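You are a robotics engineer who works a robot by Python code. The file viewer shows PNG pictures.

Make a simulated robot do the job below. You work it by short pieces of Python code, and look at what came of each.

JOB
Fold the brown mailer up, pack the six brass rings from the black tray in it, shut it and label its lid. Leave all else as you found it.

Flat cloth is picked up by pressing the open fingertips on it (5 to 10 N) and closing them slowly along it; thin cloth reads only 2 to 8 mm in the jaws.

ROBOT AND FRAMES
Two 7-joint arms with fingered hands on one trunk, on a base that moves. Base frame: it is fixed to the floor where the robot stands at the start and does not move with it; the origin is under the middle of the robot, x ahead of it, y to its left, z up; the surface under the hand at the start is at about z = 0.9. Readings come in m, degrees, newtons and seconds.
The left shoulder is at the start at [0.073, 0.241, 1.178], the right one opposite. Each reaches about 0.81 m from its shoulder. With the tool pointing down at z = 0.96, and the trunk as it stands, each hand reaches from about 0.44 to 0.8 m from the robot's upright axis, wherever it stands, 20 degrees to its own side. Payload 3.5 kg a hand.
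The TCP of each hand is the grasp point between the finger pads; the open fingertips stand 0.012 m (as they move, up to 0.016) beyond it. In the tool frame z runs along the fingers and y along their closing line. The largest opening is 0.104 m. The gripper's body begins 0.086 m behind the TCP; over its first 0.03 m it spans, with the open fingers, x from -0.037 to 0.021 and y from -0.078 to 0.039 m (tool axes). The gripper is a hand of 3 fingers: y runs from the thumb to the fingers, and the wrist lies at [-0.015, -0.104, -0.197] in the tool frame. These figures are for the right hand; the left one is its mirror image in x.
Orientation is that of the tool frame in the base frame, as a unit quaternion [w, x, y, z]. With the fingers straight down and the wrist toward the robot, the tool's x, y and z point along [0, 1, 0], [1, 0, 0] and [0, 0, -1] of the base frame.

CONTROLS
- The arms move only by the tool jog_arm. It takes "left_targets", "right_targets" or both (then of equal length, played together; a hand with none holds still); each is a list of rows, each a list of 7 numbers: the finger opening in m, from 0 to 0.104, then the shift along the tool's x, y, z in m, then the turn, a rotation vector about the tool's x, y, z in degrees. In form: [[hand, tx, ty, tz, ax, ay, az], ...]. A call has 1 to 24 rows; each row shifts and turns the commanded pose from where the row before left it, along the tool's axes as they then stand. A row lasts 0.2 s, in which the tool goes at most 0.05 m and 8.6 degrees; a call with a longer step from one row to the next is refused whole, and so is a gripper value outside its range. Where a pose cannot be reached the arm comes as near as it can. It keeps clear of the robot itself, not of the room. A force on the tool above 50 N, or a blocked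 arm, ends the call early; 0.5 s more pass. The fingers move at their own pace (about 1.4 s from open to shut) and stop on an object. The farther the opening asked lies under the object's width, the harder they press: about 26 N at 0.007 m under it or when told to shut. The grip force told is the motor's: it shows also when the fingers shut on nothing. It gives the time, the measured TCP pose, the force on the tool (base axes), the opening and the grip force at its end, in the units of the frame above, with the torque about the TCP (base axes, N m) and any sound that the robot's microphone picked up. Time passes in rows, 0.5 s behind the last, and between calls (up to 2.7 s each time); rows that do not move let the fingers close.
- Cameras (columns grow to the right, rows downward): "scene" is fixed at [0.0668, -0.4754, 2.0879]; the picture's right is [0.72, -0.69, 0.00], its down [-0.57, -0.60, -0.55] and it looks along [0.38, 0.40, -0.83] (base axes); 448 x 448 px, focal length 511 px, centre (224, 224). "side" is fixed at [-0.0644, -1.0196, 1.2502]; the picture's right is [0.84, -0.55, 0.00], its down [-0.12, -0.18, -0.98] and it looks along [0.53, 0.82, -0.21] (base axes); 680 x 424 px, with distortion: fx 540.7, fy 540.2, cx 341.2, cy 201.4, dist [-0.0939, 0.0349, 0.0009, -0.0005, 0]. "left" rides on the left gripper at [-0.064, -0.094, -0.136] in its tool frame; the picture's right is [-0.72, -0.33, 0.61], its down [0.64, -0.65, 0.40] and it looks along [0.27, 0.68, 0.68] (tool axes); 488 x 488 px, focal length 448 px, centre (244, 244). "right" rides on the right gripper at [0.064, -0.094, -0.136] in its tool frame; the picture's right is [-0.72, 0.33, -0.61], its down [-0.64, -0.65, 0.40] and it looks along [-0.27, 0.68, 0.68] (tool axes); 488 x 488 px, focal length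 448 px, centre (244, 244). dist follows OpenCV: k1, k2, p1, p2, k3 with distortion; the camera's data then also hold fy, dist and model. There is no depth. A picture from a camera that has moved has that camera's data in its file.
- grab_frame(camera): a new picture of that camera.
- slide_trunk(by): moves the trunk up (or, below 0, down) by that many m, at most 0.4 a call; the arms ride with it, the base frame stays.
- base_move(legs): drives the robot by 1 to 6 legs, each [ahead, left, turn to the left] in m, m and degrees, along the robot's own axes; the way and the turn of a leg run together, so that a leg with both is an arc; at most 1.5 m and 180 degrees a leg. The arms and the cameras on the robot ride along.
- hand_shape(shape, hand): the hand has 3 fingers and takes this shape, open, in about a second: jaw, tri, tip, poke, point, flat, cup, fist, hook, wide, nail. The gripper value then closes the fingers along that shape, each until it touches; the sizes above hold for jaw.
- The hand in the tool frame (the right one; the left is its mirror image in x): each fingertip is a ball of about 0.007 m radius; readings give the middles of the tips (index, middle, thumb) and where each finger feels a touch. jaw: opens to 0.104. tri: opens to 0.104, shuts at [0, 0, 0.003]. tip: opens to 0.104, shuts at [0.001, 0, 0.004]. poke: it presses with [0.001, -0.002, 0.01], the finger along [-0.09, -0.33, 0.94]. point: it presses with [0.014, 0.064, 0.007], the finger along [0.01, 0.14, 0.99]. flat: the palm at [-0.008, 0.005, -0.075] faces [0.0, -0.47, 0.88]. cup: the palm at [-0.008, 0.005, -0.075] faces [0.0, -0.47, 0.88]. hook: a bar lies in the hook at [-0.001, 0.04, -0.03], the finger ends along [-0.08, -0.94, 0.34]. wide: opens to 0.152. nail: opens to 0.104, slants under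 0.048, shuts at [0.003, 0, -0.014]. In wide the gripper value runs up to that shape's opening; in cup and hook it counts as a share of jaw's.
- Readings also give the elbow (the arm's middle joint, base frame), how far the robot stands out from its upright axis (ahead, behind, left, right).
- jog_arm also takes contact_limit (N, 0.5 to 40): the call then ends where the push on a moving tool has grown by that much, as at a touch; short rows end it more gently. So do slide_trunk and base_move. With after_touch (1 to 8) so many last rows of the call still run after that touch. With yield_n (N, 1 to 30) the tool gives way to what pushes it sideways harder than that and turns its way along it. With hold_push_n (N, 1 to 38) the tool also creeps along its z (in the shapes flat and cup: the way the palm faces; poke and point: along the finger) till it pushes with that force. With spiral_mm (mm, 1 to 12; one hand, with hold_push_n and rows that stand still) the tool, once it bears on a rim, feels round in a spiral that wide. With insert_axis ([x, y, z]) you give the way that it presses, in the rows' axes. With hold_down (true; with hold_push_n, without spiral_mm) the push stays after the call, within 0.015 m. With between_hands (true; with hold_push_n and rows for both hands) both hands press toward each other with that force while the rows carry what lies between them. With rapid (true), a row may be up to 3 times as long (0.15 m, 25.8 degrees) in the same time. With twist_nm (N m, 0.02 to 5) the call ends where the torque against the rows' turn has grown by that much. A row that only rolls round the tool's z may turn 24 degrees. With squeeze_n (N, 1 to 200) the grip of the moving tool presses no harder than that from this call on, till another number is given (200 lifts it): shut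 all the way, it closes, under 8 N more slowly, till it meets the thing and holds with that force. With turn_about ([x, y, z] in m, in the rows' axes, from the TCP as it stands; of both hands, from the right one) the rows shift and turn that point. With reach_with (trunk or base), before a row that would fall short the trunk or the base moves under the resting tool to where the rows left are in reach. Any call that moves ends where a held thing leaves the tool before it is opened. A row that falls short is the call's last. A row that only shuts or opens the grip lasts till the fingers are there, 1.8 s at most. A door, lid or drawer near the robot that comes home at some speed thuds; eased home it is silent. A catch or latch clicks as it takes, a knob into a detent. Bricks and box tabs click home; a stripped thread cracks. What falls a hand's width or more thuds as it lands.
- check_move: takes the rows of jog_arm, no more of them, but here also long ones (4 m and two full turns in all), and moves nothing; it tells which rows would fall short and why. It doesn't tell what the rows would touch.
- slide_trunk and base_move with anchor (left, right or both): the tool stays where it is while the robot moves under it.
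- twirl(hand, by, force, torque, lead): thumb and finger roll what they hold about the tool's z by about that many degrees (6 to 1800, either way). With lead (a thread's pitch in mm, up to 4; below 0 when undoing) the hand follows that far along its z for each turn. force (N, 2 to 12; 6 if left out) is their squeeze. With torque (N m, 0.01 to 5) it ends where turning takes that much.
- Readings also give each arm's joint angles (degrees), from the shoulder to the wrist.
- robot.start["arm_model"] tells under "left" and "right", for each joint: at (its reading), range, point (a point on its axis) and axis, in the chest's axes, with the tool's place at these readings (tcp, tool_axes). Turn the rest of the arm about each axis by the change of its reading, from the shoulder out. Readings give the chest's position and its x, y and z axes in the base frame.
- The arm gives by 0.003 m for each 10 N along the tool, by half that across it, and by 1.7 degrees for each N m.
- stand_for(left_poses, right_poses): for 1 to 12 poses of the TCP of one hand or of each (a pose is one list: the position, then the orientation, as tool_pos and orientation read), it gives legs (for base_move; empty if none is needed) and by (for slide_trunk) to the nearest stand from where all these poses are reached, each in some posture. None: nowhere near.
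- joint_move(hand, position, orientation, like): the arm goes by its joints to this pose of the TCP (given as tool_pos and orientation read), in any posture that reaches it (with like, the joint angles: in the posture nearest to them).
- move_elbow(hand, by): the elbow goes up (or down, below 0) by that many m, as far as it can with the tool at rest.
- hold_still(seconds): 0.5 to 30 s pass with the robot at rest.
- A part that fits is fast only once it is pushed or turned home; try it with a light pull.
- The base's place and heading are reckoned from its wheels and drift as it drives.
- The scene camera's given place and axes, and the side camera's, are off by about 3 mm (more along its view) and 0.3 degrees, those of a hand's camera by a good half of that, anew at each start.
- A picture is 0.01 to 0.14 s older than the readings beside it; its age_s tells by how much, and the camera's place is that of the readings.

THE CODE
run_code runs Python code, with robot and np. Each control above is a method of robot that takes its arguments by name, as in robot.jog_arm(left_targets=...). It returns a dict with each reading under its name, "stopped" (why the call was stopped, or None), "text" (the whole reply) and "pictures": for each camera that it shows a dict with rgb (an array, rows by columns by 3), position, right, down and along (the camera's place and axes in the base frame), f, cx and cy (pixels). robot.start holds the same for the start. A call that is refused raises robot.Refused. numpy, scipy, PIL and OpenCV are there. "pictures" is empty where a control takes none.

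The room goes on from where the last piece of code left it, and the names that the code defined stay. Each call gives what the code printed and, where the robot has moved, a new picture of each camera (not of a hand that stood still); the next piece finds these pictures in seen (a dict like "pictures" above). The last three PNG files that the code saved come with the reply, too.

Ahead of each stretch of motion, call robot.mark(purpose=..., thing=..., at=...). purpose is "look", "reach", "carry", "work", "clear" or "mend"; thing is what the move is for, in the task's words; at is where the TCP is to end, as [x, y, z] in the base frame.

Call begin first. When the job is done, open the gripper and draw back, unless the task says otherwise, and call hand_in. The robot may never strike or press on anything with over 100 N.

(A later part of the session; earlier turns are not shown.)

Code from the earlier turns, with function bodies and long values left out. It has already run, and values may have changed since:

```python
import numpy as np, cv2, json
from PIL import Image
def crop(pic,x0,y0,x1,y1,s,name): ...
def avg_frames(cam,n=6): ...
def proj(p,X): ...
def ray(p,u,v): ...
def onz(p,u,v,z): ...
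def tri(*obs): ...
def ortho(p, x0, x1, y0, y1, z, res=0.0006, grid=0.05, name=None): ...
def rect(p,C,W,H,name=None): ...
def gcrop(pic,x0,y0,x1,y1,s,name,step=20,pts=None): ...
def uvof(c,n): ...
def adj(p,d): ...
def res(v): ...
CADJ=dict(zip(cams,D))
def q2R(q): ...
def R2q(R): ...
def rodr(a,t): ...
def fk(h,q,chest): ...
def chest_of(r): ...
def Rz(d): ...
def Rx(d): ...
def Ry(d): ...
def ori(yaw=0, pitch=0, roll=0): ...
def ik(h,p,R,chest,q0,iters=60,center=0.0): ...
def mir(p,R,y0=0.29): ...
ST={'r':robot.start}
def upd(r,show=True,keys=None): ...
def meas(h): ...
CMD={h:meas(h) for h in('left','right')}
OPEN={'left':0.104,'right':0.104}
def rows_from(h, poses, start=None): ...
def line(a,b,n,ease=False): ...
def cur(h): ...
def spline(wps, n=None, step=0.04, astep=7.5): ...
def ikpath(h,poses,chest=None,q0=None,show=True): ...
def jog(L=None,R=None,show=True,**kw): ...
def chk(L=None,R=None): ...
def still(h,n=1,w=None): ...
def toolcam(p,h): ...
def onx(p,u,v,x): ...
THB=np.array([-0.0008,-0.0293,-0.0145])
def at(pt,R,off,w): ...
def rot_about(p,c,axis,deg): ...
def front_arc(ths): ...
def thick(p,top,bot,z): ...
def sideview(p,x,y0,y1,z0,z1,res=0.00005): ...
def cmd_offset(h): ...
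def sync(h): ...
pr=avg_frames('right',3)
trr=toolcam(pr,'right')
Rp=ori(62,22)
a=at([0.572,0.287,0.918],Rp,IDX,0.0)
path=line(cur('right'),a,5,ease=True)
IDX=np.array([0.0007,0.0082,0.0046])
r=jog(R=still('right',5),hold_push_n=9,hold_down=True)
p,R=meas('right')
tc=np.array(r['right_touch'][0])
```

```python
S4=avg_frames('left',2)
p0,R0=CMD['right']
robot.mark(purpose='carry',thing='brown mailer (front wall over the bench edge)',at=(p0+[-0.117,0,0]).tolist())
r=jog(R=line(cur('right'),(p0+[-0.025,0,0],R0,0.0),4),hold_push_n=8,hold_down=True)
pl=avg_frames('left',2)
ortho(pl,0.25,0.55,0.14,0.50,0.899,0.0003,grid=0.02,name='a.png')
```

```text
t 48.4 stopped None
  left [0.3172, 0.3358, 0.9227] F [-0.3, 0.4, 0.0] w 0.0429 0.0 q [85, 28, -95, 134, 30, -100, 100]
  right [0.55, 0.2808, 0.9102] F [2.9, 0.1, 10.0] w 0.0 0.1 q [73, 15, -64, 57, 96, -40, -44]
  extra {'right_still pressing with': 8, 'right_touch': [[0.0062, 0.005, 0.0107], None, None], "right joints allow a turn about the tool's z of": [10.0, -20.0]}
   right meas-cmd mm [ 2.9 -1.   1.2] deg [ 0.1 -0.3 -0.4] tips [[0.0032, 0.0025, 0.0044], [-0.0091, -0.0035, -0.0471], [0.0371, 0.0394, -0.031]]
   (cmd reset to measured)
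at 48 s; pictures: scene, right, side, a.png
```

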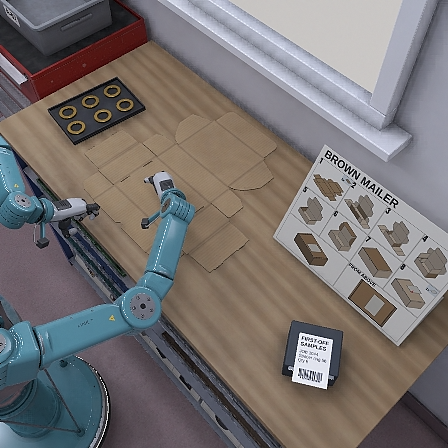

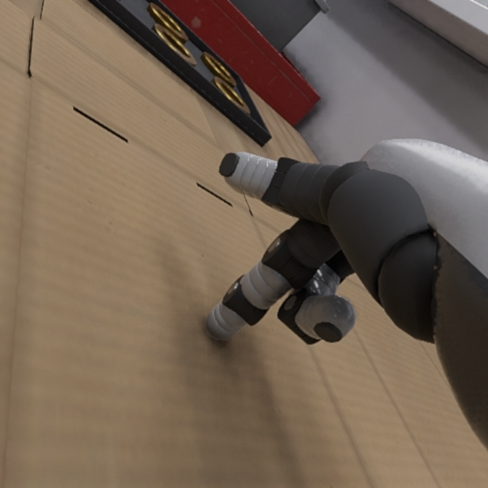

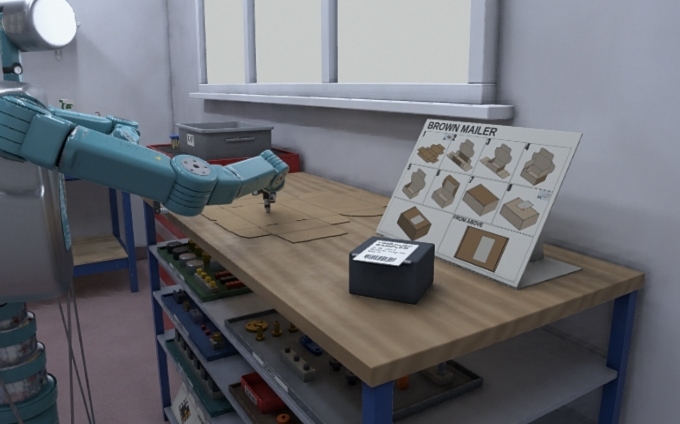

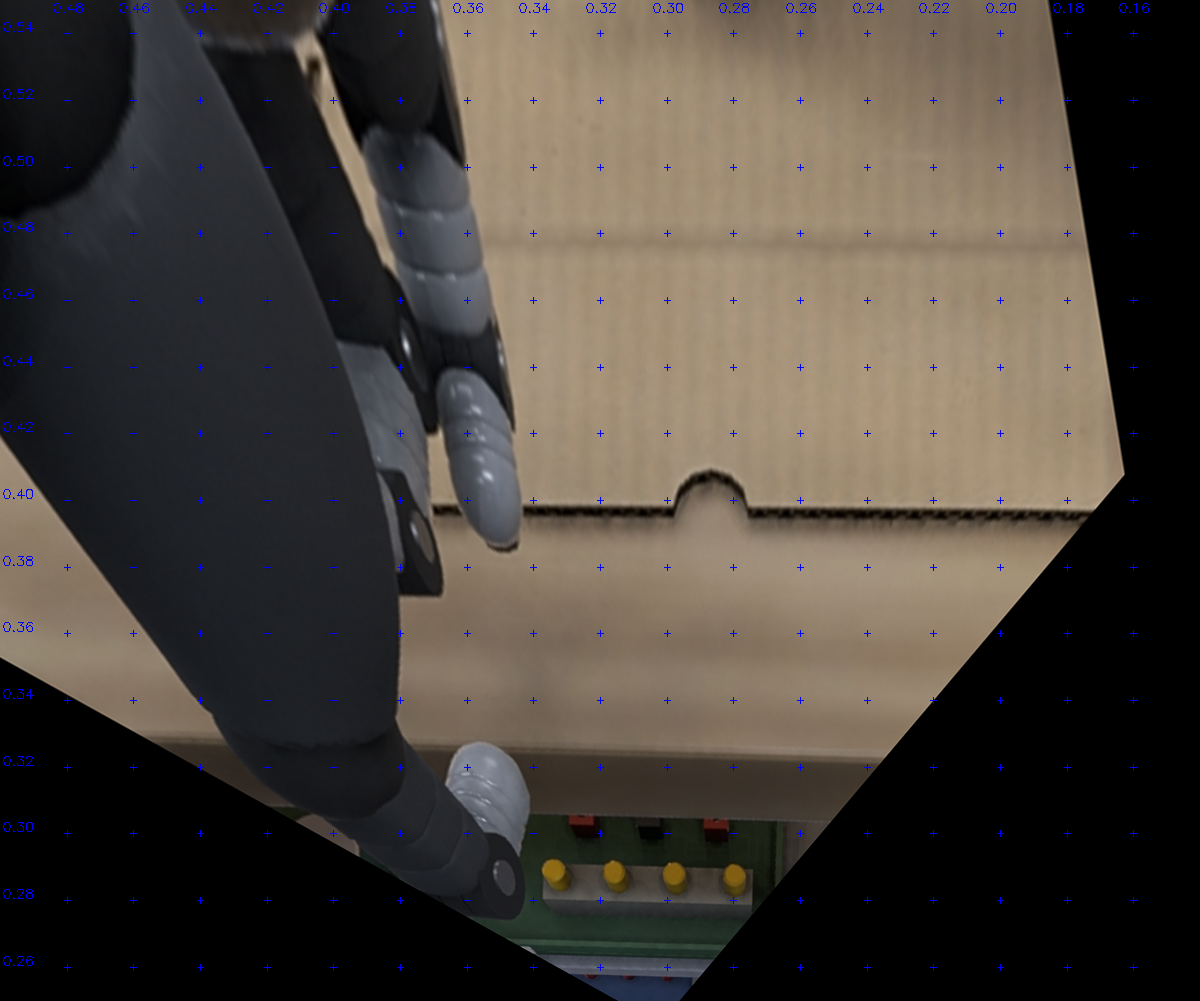

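```python
sync('right')
p,R=meas('right'); c0=p+R@np.array(ST['r']['right_fingertips'][0]); print(c0)
Rp=ori(62,42)
a=at([c0[0]+0.006,0.287,c0[2]+0.004],Rp,IDX,0.0)
mid=at([c0[0]+0.003,0.287,c0[2]+0.007],ori(62,30),IDX,0.0)
path=line(cur('right'),mid,2)+line(mid,a,3)
end=(a[0]+[-0.11,0,0],Rp,0.0)
c=chk(R=path+line(a,end,4)); _=ikpath('right',[a,end])
if 'every row' in c['text']:
    robot.mark(purpose='mend',thing='brown mailer (press its floor with the rubber pad)',at=a[0].tolist())
    r=jog(R=path)
    ax=(Rp.T@np.array([0,0,-1.])).tolist()
    robot.mark(purpose='carry',thing='brown mailer (front wall over the bench edge)',at=end[0].tolist())
    path=still('right',5)+line(cur('right'),(CMD['right'][0]+[-0.03,0,0],Rp,0.0),4)
    try:
        r=jog(R=path,hold_push_n=4,hold_down=True,insert_axis=ax)
        pl=avg_frames('left',2)
        ortho(pl,0.25,0.55,0.14,0.50,0.899,0.0003,grid=0.02,name='a.png')
    except robot.Refused as e: print('refused',e)
```

```text
[0.5491 0.2858 0.9071]
every row is in reach
[0.551 0.279 0.909] err 0.000 m 35 [ 57  12 -38  56 104 -42 -73] [ 0.2  -0.01  0.99]
[0.441 0.279 0.909] err 0.000 m 50 [ 42  27 -45  94  87 -29 -45] [ 0.13 -0.08  0.96]
t 49.9 stopped None
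  left [0.3169, 0.3353, 0.9232] F [-0.1, -0.2, 1.2] w 0.0429 0.0 q [85, 28, -95, 134, 30, -100, 100]
  right [0.5515, 0.2766, 0.9091] F [-0.4, -0.5, 0.0] w 0.0 0.0 q [60, 14, -46, 55, 111, -39, -74]
  extra {'right_touch': [[0.0011, 0.0015, 0.0094], None, None], "right joints allow a turn about the tool's z of": [10.0, -20.0]}
   right meas-cmd mm [ 0.1 -2.   0.1] deg [-0.7  0.7  0.5] tips [[0.0017, 0.0048, 0.0041], [-0.0091, -0.0035, -0.0471], [0.0358, 0.0389, -0.0304]]
t 52.2 stopped None
  left [0.3169, 0.3355, 0.9231] F [-1.2, 0.5, -0.4] w 0.0429 0.1 q [85, 28, -95, 134, 30, -100, 100]
  right [0.5222, 0.2775, 0.9096] F [2.2, 0.3, 5.9] w 0.0 0.1 q [56, 19, -48, 68, 108, -35, -66]
  extra {'right_still pressing with': 4, 'right_touch': [[0.002, -0.0022, 0.0068], None, None], "right joints allow a turn about the tool's z of": [10.0, -50.0]}
   right meas-cmd mm [ 0.8 -1.1  0.6] deg [-0.5  0.5  0.4] tips [[0.0019, 0.0005, 0.0032], [-0.0091, -0.0035, -0.0471], [0.0369, 0.0387, -0.0312]]
   (cmd reset to measured)
at 52 s; pictures: scene, right, side, a.png
```

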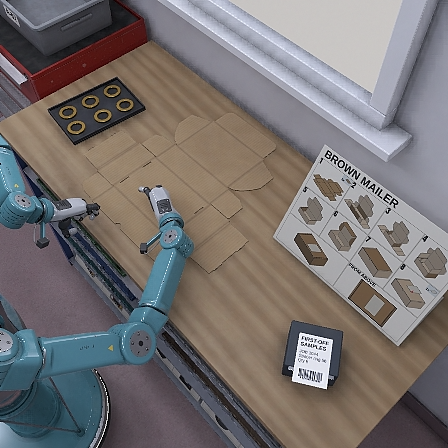

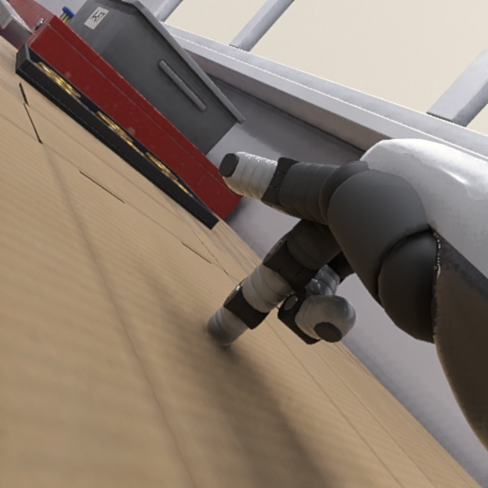

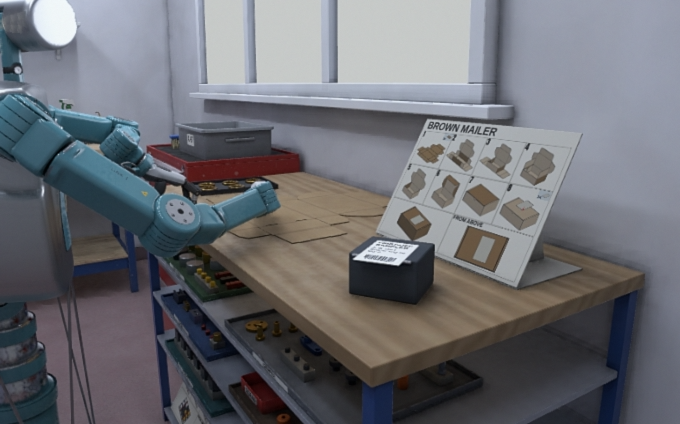

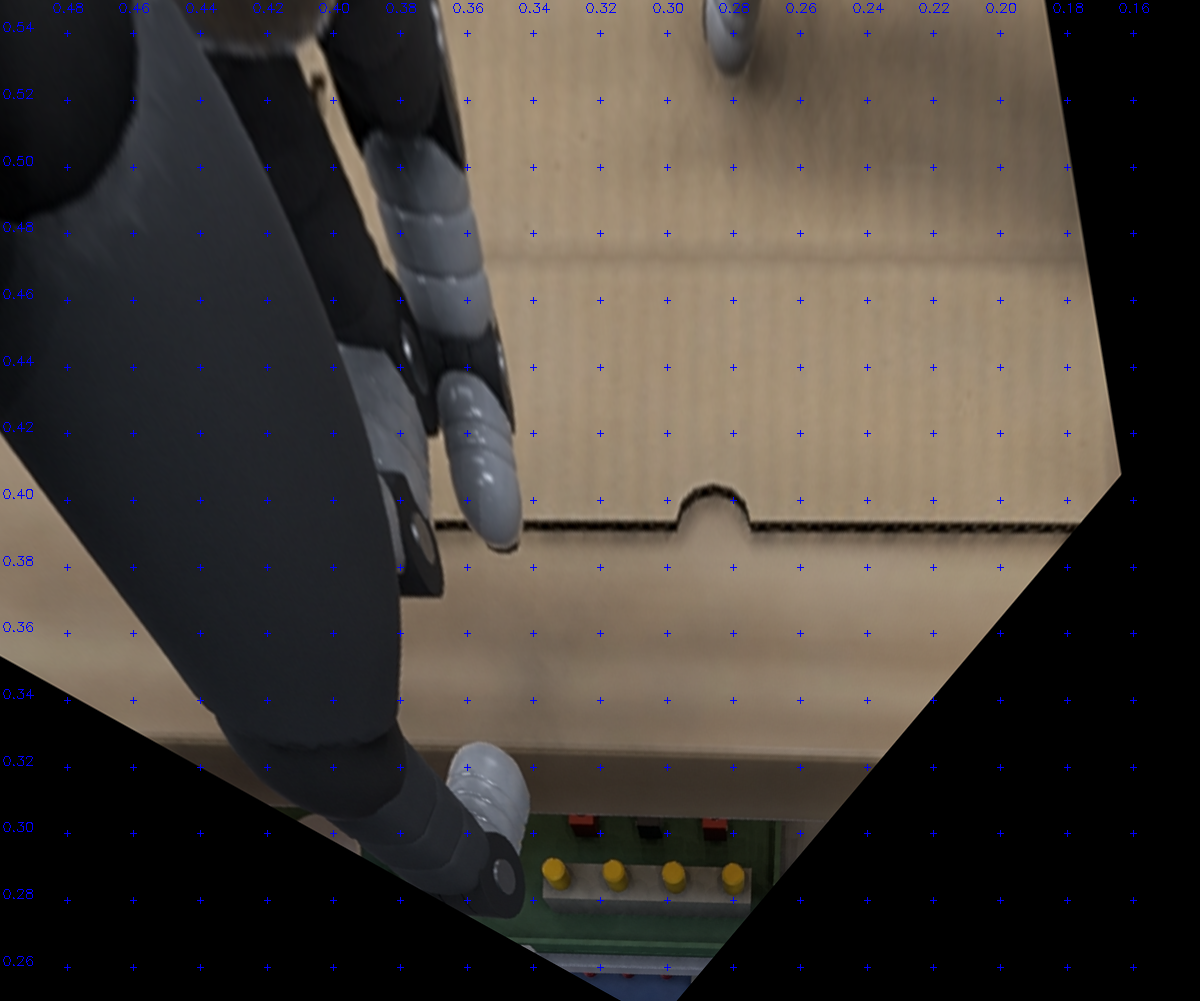

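```python
S5={c:avg_frames(c,4) for c in ['scene','side','left']}
sc=adj(S5['scene'],CADJ['scene'])
ortho(sc,0.30,0.80,-0.05,0.66,0.899,0.0005,grid=0.05,name='a.png')
sync('right');sync('left')
LIDX=np.array([-0.0011,0.0289,-0.0143])
aL=at([0.645,0.530,0.915],ori(0,-6),LIDX,0.044); aR=at([0.645,0.045,0.915],ori(8,10),IDX,0.0)
pL_=spline([cur('left'),(np.array([0.40,0.39,0.955]),ori(0,2),0.044),(aL[0]+[-0.04,-0.02,0.035],aL[1],0.044),aL],n=12)
pR_=spline([cur('right'),(CMD['right'][0]+[0.015,-0.03,0.035],ori(52,34),0.0),(aR[0]+[-0.015,0.03,0.04],ori(14,14),0.0),aR],n=12)
chk(L=pL_,R=pR_)
_=ikpath('left',pL_[1::2]); _=ikpath('right',pR_[1::2])
```

```text
every row is in reach
[0.366 0.368 0.948] err 0.000 m 17 [ 93  35 -93 127  41 -90  93] [0.24 0.67 1.15]
[0.417 0.401 0.955] err 0.000 m 27 [ 94  39 -90 117  48 -82  82] [0.23 0.68 1.16]
[0.469 0.439 0.953] err 0.000 m 40 [ 93  40 -87 104  52 -75  68] [0.22 0.69 1.15]
[0.521 0.477 0.948] err 0.000 m 45 [ 91  38 -83  87  58 -70  53] [0.22 0.68 1.15]
[0.571 0.509 0.94 ] err 0.000 m 48 [ 90  32 -80  67  62 -67  37] [0.24 0.66 1.14]
[0.615 0.531 0.904] err 0.000 m 38 [ 87  22 -75  40  64 -59  20] [0.26 0.6  1.13]
[0.535 0.253 0.939] err 0.000 m 50 [ 63  27 -59  79  86 -27 -30] [ 0.2  -0.08  1.03]
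[0.553 0.216 0.948] err 0.000 m 53 [ 67  30 -60  81  67 -30  -5] [ 0.2  -0.09  1.05]
[0.575 0.17  0.953] err 0.000 m 54 [ 69  31 -58  80  58 -38   7] [ 0.21 -0.1   1.06]
[0.598 0.121 0.957] err 0.000 m 54 [ 72  31 -57  75  53 -45  13] [ 0.21 -0.1   1.07]
[0.619 0.077 0.958] err 0.000 m 52 [ 76  29 -57  67  49 -51  18] [ 0.22 -0.09  1.09]
[0.636 0.043 0.918] err 0.000 m 48 [ 76  25 -58  53  48 -49  17] [ 0.23 -0.07  1.08]
at 52 s; pictures: scene, side, a.png
```

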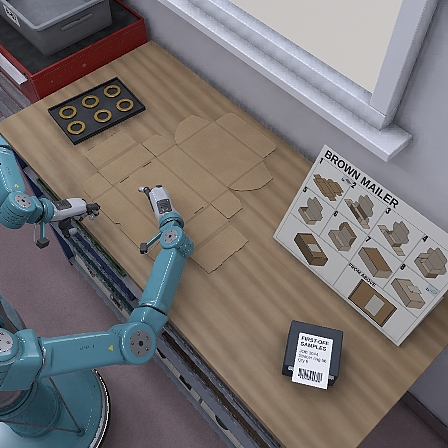

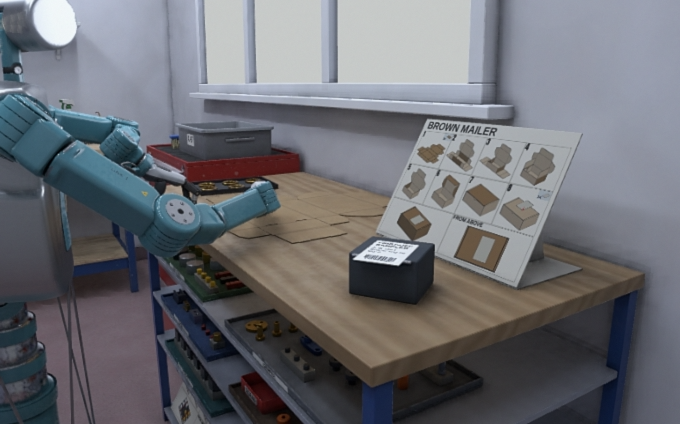

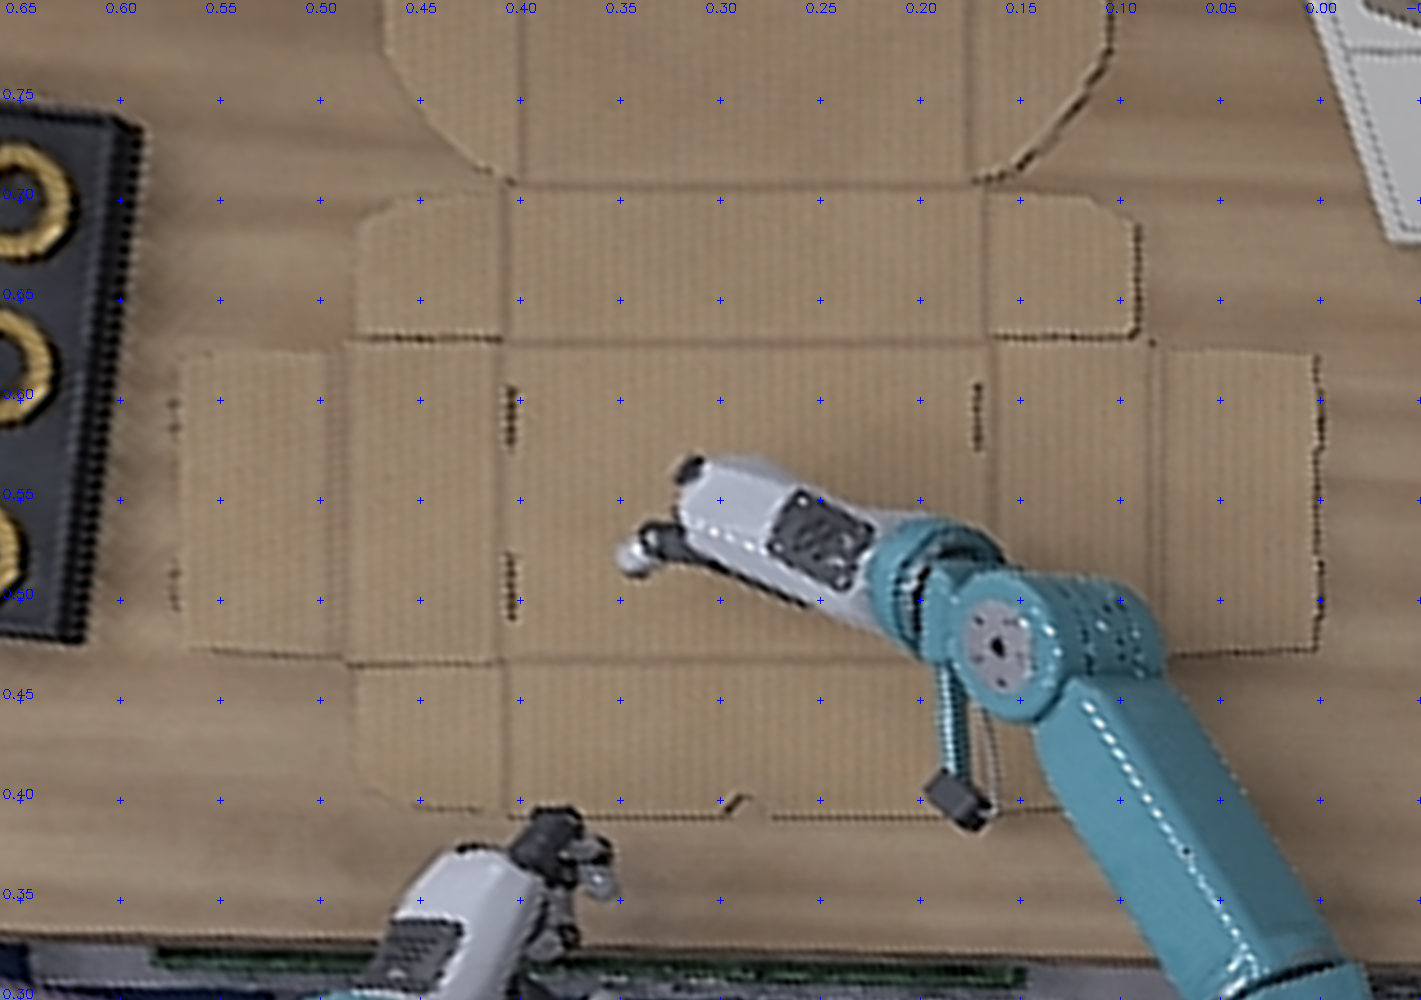

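```python
aL=at([0.642,0.530,0.912],ori(0,-6),LIDX,0.044); aR=at([0.642,0.045,0.914],ori(8,10),IDX,0.0)
pL_=spline([cur('left'),(np.array([0.40,0.39,0.955]),ori(0,2),0.044),(aL[0]+[-0.03,-0.015,0.03],aL[1],0.044),aL],n=12)
pR_=spline([cur('right'),(CMD['right'][0]+[0.012,-0.025,0.035],ori(52,34),0.0),(aR[0]+[-0.012,0.025,0.035],ori(14,14),0.0),aR],n=12)
robot.mark(purpose='mend',thing='brown mailer (hook its rear edges to draw it)',at=aL[0].tolist())
r=jog(L=pL_,R=pR_)
a=ortho(avg_frames('left',2),0.56,0.72,0.44,0.62,0.899,0.0003,grid=0.02)
b=ortho(avg_frames('right',2),0.56,0.72,-0.04,0.14,0.902,0.0003,grid=0.02)
Image.fromarray(np.hstack([a[:,:600],b[:a.shape[0],:600]])).save('a.png')
```

```text
t 55.2 stopped None
  left [0.6121, 0.5301, 0.9018] F [0.3, -0.1, 0.1] w 0.0429 0.0 q [88, 22, -81, 41, 69, -57, 22]
  right [0.6297, 0.044, 0.9164] F [-0.9, -0.4, 0.1] w 0.0 0.0 q [77, 26, -60, 56, 49, -49, 20]
  extra {"left joints allow a turn about the tool's z of": [20.0, -40.0], "right joints allow a turn about the tool's z of": [70.0, -30.0]}
   left meas-cmd mm [ 0.3 -1.   1. ] deg [ 0.2  0.2 -0.1] tips [[-0.0011, 0.0289, -0.0143], [0.0097, -0.004, -0.0465], [-0.0009, -0.0298, -0.0147]]
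   right meas-cmd mm [-3.6  0.9 -0.7] deg [ 0.   0.3 -0.2] tips [[0.001, 0.0069, 0.0053], [-0.0091, -0.0035, -0.0471], [0.0363, 0.039, -0.0306]]
at 55 s; pictures: scene, right, left, side, a.png
```

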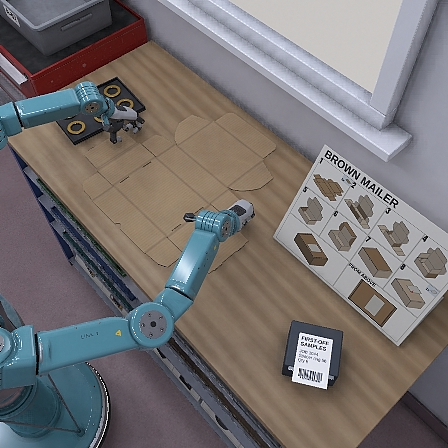

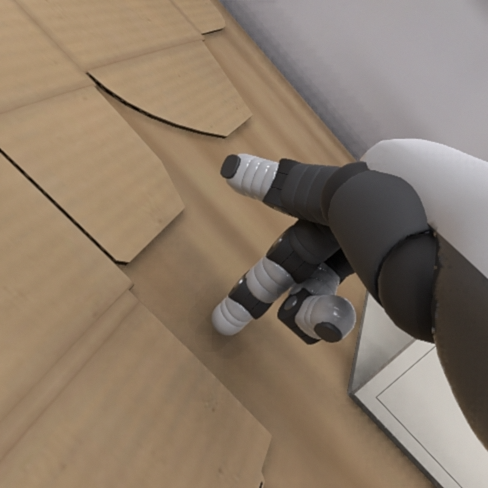

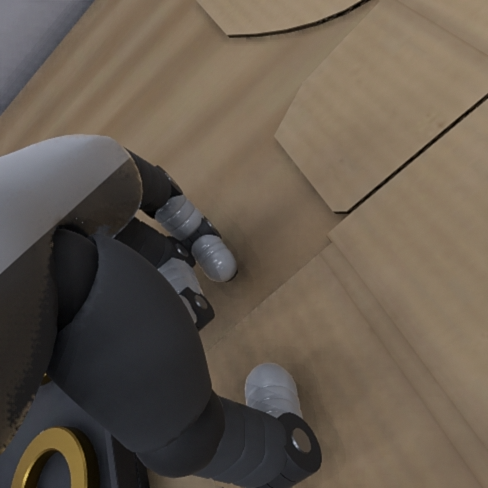

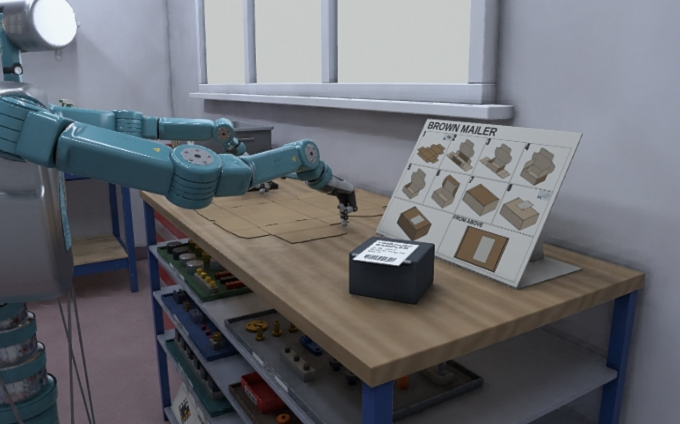

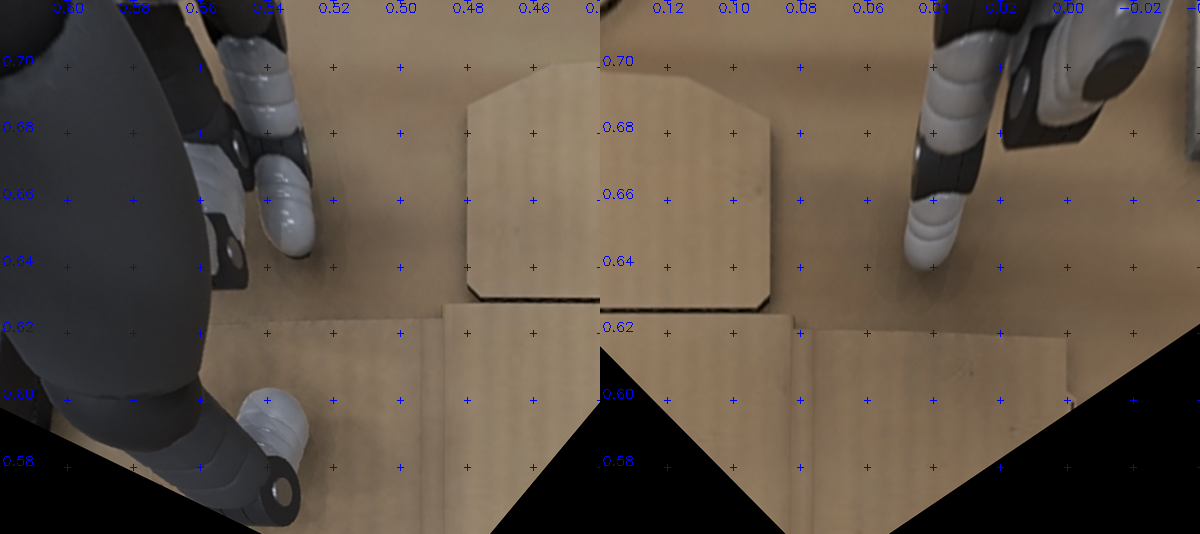

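```python
sync('left');sync('right')
dl=np.array([-0.121,0,0])
ts=[0,0,0,0,0,0.03,0.08,0.15,0.26,0.39,0.53,0.67,0.80,0.91,0.97,1.0]
pL_=[(CMD['left'][0]+dl*t,CMD['left'][1],0.044) for t in ts]; pR_=[(CMD['right'][0]+dl*t,CMD['right'][1],0.0) for t in ts]
robot.mark(purpose='carry',thing='brown mailer (front wall over the bench edge)',at=pL_[-1][0].tolist())
r=jog(L=pL_,R=pR_,hold_push_n=2.5)
sc=adj(avg_frames('scene',3),CADJ['scene'])
ortho(sc,0.22,0.72,-0.05,0.66,0.899,0.0006,grid=0.05,name='a.png')
```

```text
t 59.0 stopped None
  left [0.4923, 0.5293, 0.8975] F [0.4, 0.0, -0.6] w 0.044 0.1 q [84, 47, -82, 92, 56, -66, 50]
  right [0.5106, 0.0435, 0.9109] F [0.4, -0.3, 2.2] w 0.0 0.0 q [63, 46, -58, 99, 38, -61, 42]
  extra {'right_touch': [[0.0027, 0.0002, 0.0093], None, None], "left joints allow a turn about the tool's z of": [90.0, -110.0], "right joints allow a turn about the tool's z of": [140.0, -110.0]}
   left meas-cmd mm [ 1.7 -1.5 -3. ] deg [ 0.1 -0.1  0.1] tips [[-0.0011, 0.0289, -0.0143], [0.0097, -0.004, -0.0465], [-0.0009, -0.0298, -0.0147]]
   (cmd reset to measured)
   right meas-cmd mm [-0.9  0.8 -5.6] deg [ 0.  -0.2 -0. ] tips [[0.0013, -0.0009, 0.0037], [-0.0091, -0.0035, -0.0471], [0.0363, 0.039, -0.0306]]
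   (cmd reset to measured)
at 59 s; pictures: scene, right, left, side, a.png
```

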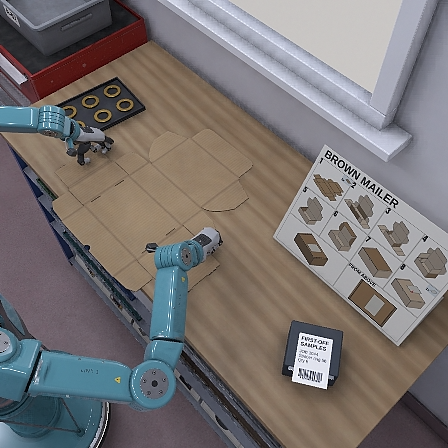

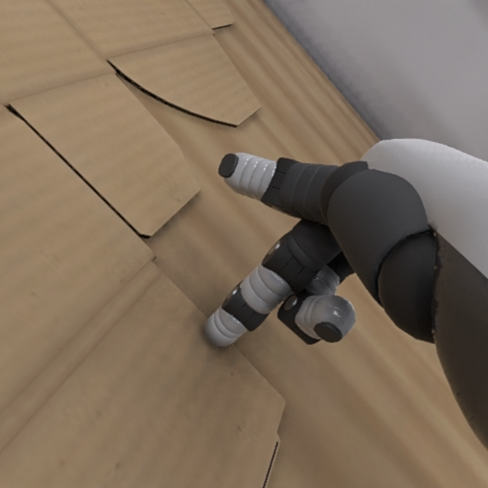

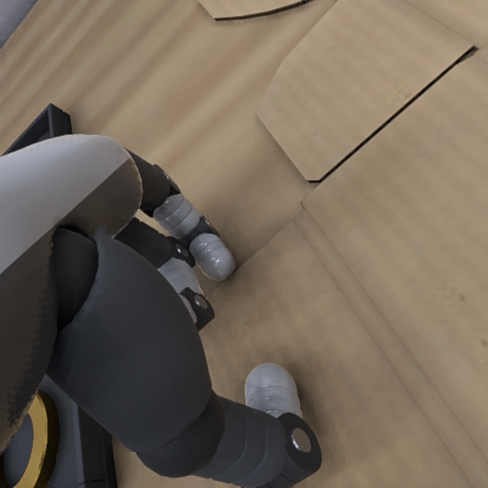

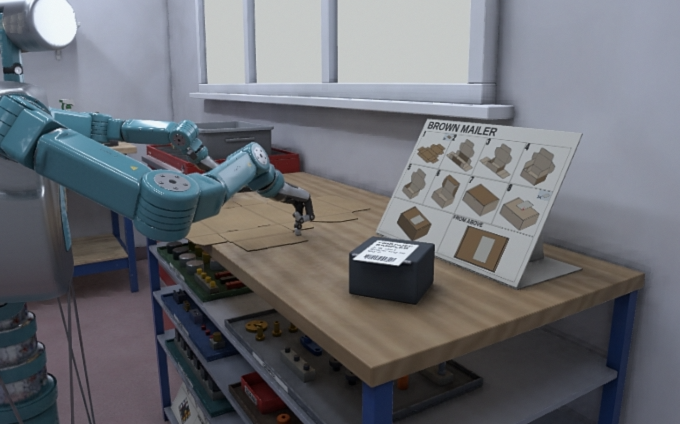

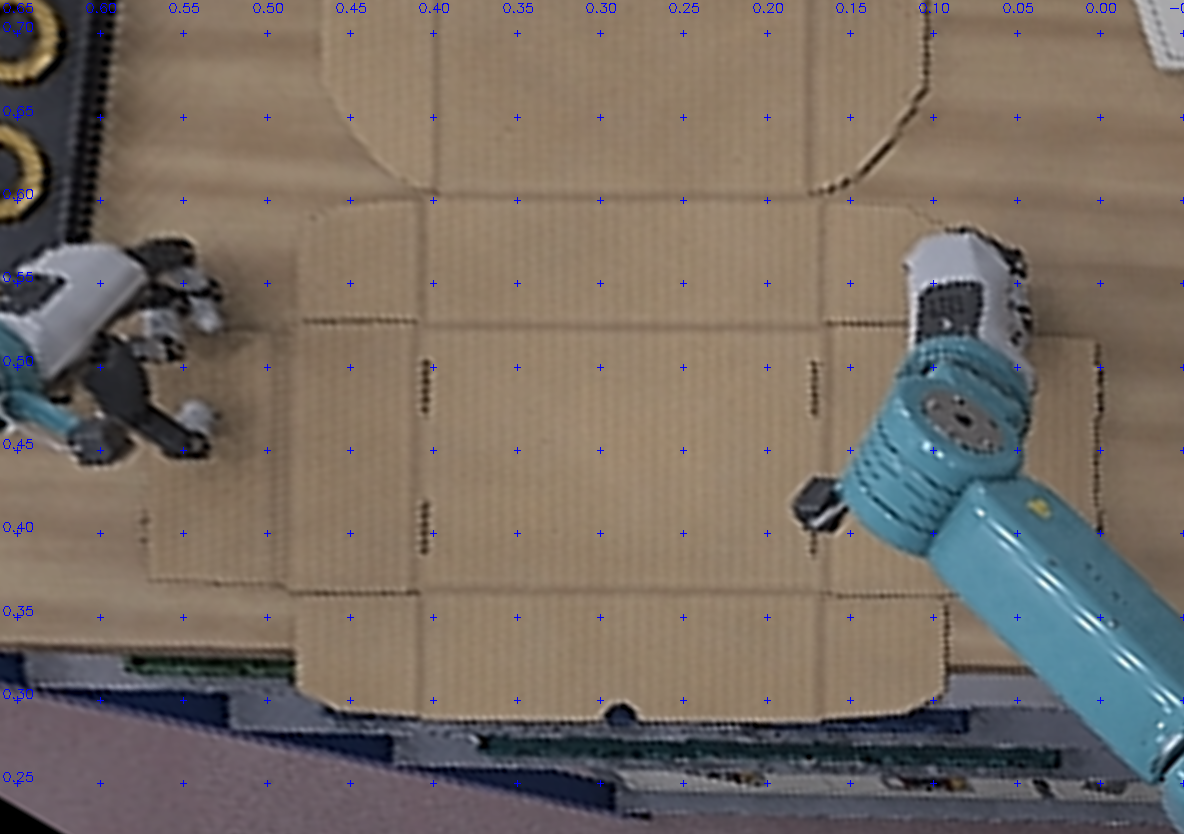

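```python
sync('left');sync('right')
aL=at([0.272,0.350,0.905],ori(-10,26),THB,0.044); aR=at([0.472,0.240,0.914],ori(88,14),IDX,0.0)
pL_=spline([cur('left'),(CMD['left'][0]+[-0.012,-0.008,0.03],ori(-1,-3),0.044),(aL[0]+[0.03,0.03,0.04],ori(-9,20),0.044),aL],n=13)
pR_=spline([cur('right'),(CMD['right'][0]+[0,0.008,0.028],ori(15,10),0.0),(aR[0]+[0.003,-0.025,0.028],ori(80,14),0.0),aR],n=13)
c=chk(L=pL_,R=pR_)
_=ikpath('left',pL_[::3]); _=ikpath('right',pR_[::3])
if 'every row' in c['text']:
    robot.mark(purpose='reach',thing='front wall of the brown mailer',at=aL[0].tolist())
    r=jog(L=pL_,R=pR_)
    if not r['stopped']:
        robot.mark(purpose='work',thing='brown mailer (hold its floor down)',at=(aR[0]-[0,0,0.006]).tolist())
        sync('right')
        r=jog(R=still('right',5),hold_push_n=9,hold_down=True)
        pl=avg_frames('left',2)
        ortho(pl,0.24,0.54,0.14,0.50,0.899,0.0003,grid=0.02,name='a.png')
```

```text
every row is in reach
[0.483 0.526 0.922] err 0.000 m 46 [ 84  49 -79  98  55 -69  52] [0.18 0.73 1.13]
[0.444 0.491 0.936] err 0.000 m 29 [ 81  53 -78 115  44 -71  63] [0.17 0.74 1.12]
[0.391 0.435 0.943] err 0.000 m 13 [ 77  51 -80 131  29 -80  76] [0.17 0.73 1.1 ]
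[0.341 0.382 0.945] err 0.000 m 3 [ 72  42 -84 141  12 -93  83] [0.19 0.7  1.07]
[0.304 0.345 0.905] err 0.000 m 3 [ 51  34 -84 141 -16 -96  76] [0.15 0.66 0.98]
[0.509 0.05  0.937] err 0.000 m 45 [ 67  47 -58  99  46 -59  34] [ 0.16 -0.17  1.07]
[0.504 0.082 0.942] err 0.000 m 50 [ 69  47 -59  94  64 -52  10] [ 0.17 -0.17  1.08]
[0.493 0.126 0.944] err 0.000 m 55 [ 70  42 -59  89  81 -52 -16] [ 0.18 -0.15  1.08]
[0.481 0.176 0.944] err 0.000 m 55 [ 71  33 -56  79  93 -60 -38] [ 0.21 -0.11  1.07]
[0.472 0.231 0.916] err 0.000 m 43 [ 71  20 -55  62  99 -71 -61] [ 0.23 -0.04  1.06]
t 62.8 stopped None
  left [0.3043, 0.3451, 0.9077] F [-0.2, 0.6, 0.6] w 0.044 0.0 q [68, 34, -100, 141, -10, -100, 91]
  right [0.4717, 0.2329, 0.9183] F [-0.1, 0.0, -0.1] w 0.0 0.1 q [73, 20, -58, 62, 102, -69, -62]
  extra {"left joints allow a turn about the tool's z of": [100.0, -20.0], "right joints allow a turn about the tool's z of": [190.0, -30.0]}
   left meas-cmd mm [-0.  -0.   2.9] deg [-0.1  0.   0.1] tips [[-0.0011, 0.0289, -0.0143], [0.0097, -0.004, -0.0465], [-0.0009, -0.0298, -0.0147]]
   right meas-cmd mm [-0.7  2.   1.8] deg [0.  0.1 0.1] tips [[0.0003, 0.0048, 0.0036], [-0.0091, -0.0035, -0.0471], [0.0368, 0.0402, -0.0313]]
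t 64.3 stopped None
  left [0.3045, 0.3458, 0.9086] F [-0.6, 0.2, -0.1] w 0.044 0.1 q [68, 34, -100, 141, -10, -100, 91]
  right [0.4733, 0.234, 0.9124] F [-0.2, 3.4, 8.4] w 0.0 0.0 q [72, 20, -58, 61, 102, -69, -63]
  extra {'left_mean force': [0.15, -0.05, 0.14], 'right_mean force': [-0.59, 0.61, 5.99], 'right_still pressing with': 9, 'right_touch': [[0.0044, 0.0088, 0.0124], None, None], "right joints allow a turn about the tool's z of": [190.0, -30.0]}
   right meas-cmd mm [ 1.9  3.7 -3.7] deg [ 0.6 -0.1  0.1] tips [[0.0003, 0.0048, 0.0036], [-0.0091, -0.0035, -0.0471], [0.0357, 0.0393, -0.0313]]
   (cmd reset to measured)
at 64 s; pictures: scene, right, left, side, a.png
```

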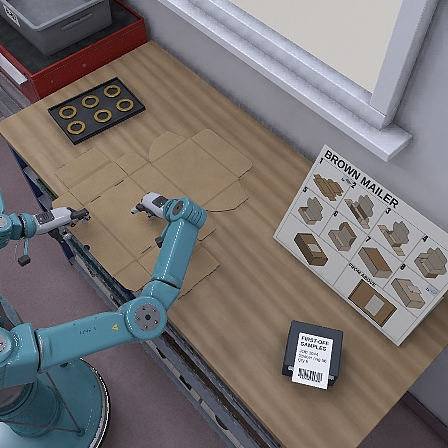

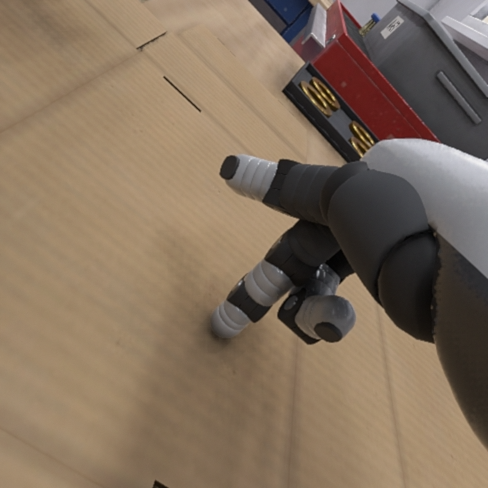

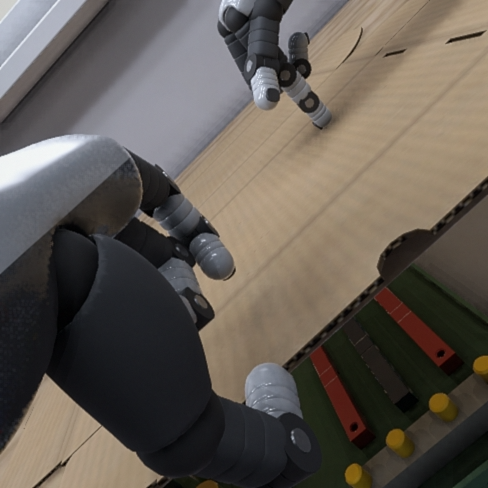

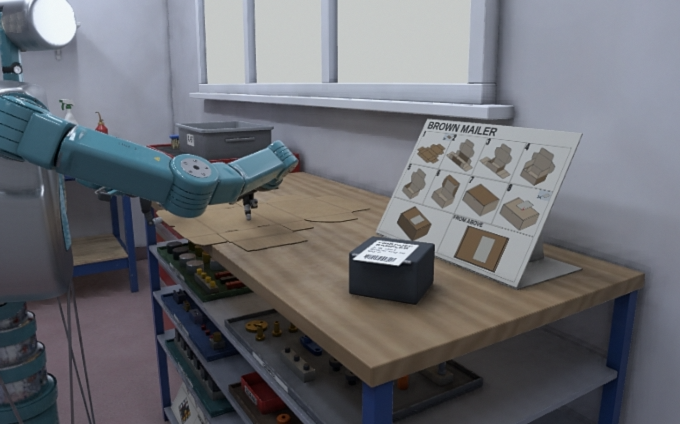

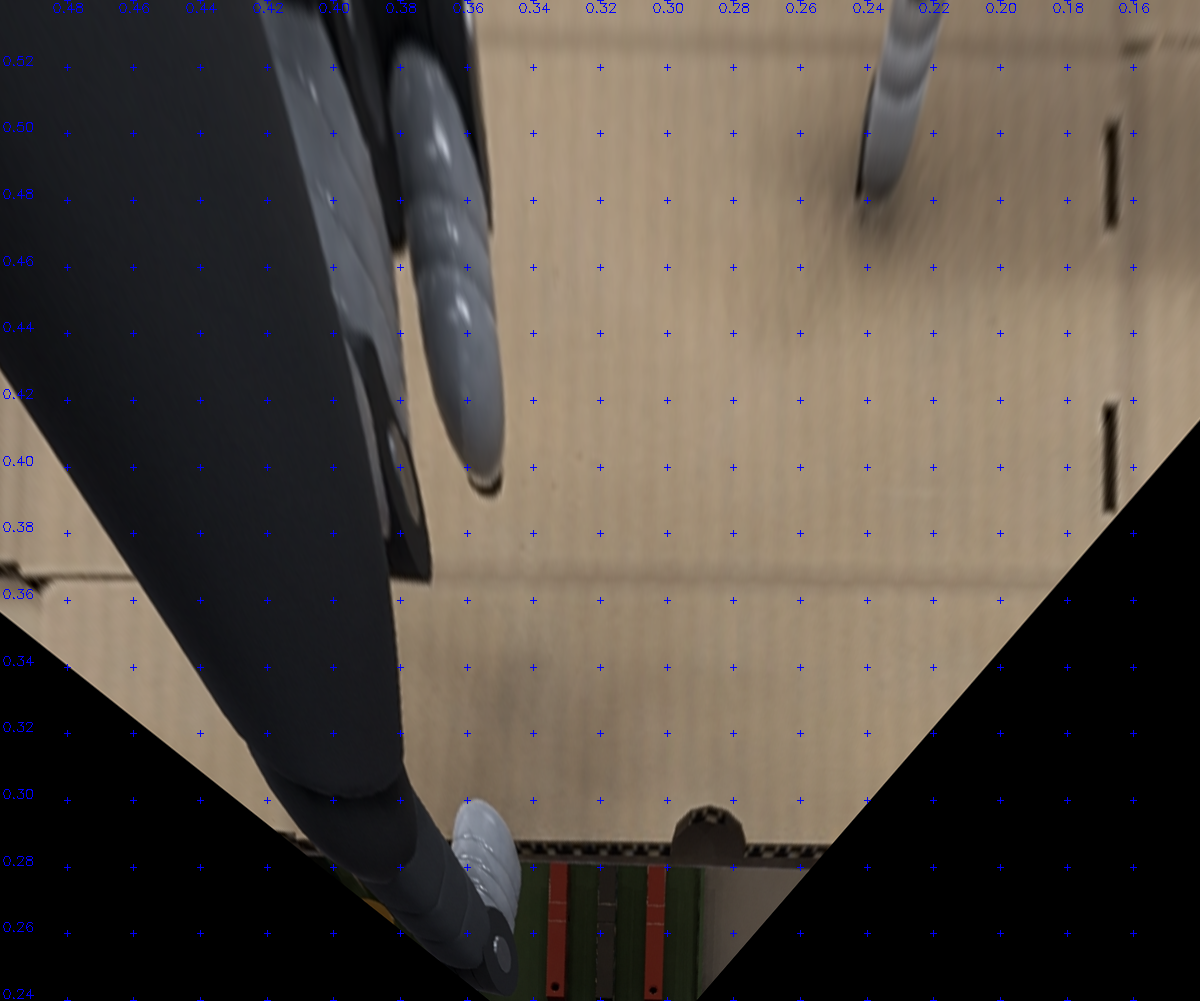

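```python
sync('left')
XF=0.3665; ZL=0.898
def fw(th,r=0.064,y=0.350,pit=None,w=0.044,yaw=-10):
    t=np.radians(th); c=np.array([XF-r*np.cos(t)-0.0095*np.sin(t),y,ZL+r*np.sin(t)-0.0095*np.cos(t)])
    if pit is None: pit=np.interp(th,[0,15,100],[26,26,2])
    return at(c,ori(yaw,pit),THB,w)
Rq=ori(-10,26)
path=[at([0.272,0.35,0.895],Rq,THB,0.044),at([0.274,0.35,0.886],Rq,THB,0.044),at([0.284,0.35,0.885],Rq,THB,0.044),at([0.296,0.35,0.8855],Rq,THB,0.044)]+[fw(t) for t in(0,8,18,30,42,52,60)]
c=chk(L=path)
if 'every row' in c['text']:
    robot.mark(purpose='work',thing='front wall of the brown mailer (fold up)',at=fw(115)[0].tolist())
    r=jog(L=path+path[-1:]*3)
```

```text
every row is in reach
t 67.6 stopped None
  left [0.3577, 0.3458, 0.9409] F [-4.9, 2.9, -2.2] w 0.0443 0.1 q [78, 35, -86, 133, 22, -91, 84]
  right [0.4734, 0.232, 0.9174] F [4.0, -0.4, 10.2] w 0.0 0.1 q [73, 20, -58, 61, 102, -69, -62]
  extra {'left_mean force': [-5.39, 2.96, -2.45], 'left_touch': [None, None, [-0.0004, -0.025, -0.0175]], 'right_mean force': [5.19, 0.37, 10.97], 'right_still pressing with': 9, 'right_touch': [[0.0047, 0.0004, 0.0093], None, None], "left joints allow a turn about the tool's z of": [250.0, -80.0]}
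   left meas-cmd mm [-0.1  0.5 -0.4] deg [-0.1 -0.4 -0.3] tips [[-0.0011, 0.0289, -0.0143], [0.0097, -0.004, -0.0465], [-0.0009, -0.0298, -0.0147]]
at 68 s; pictures: scene, right, left, side
```

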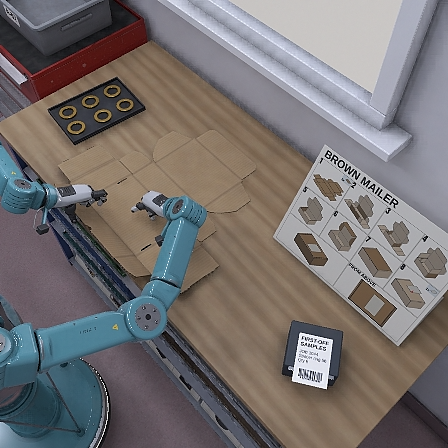

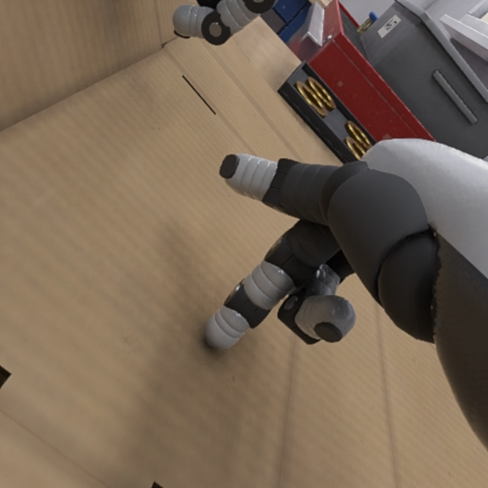

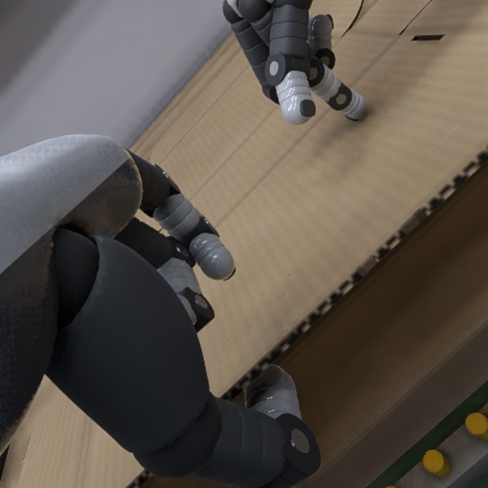

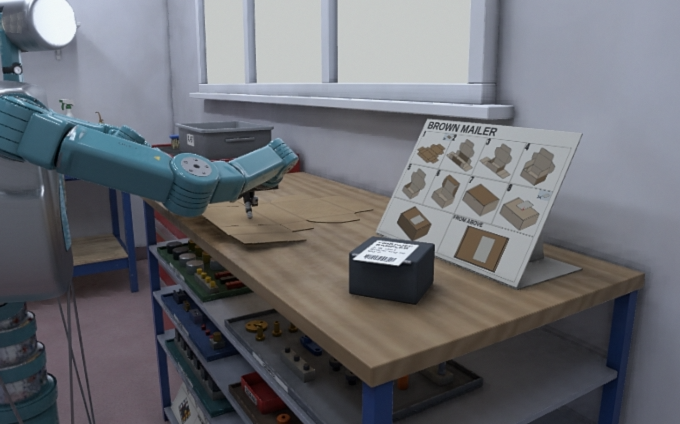

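```python
S6={c:avg_frames(c,4) for c in ['scene','side','left','right']}
gcrop(S6['side'],160,150,400,270,6,'a.png')
gcrop(S6['scene'],30,110,280,310,5,'b.png')
a=gcrop(S6['left'],0,0,488,488,2,None,step=40);b=gcrop(S6['right'],0,0,488,488,2,None,step=40)
Image.fromarray(np.hstack([a,b])).save('c.png')
```

```text
at 68 s; pictures: a.png, b.png, c.png
```

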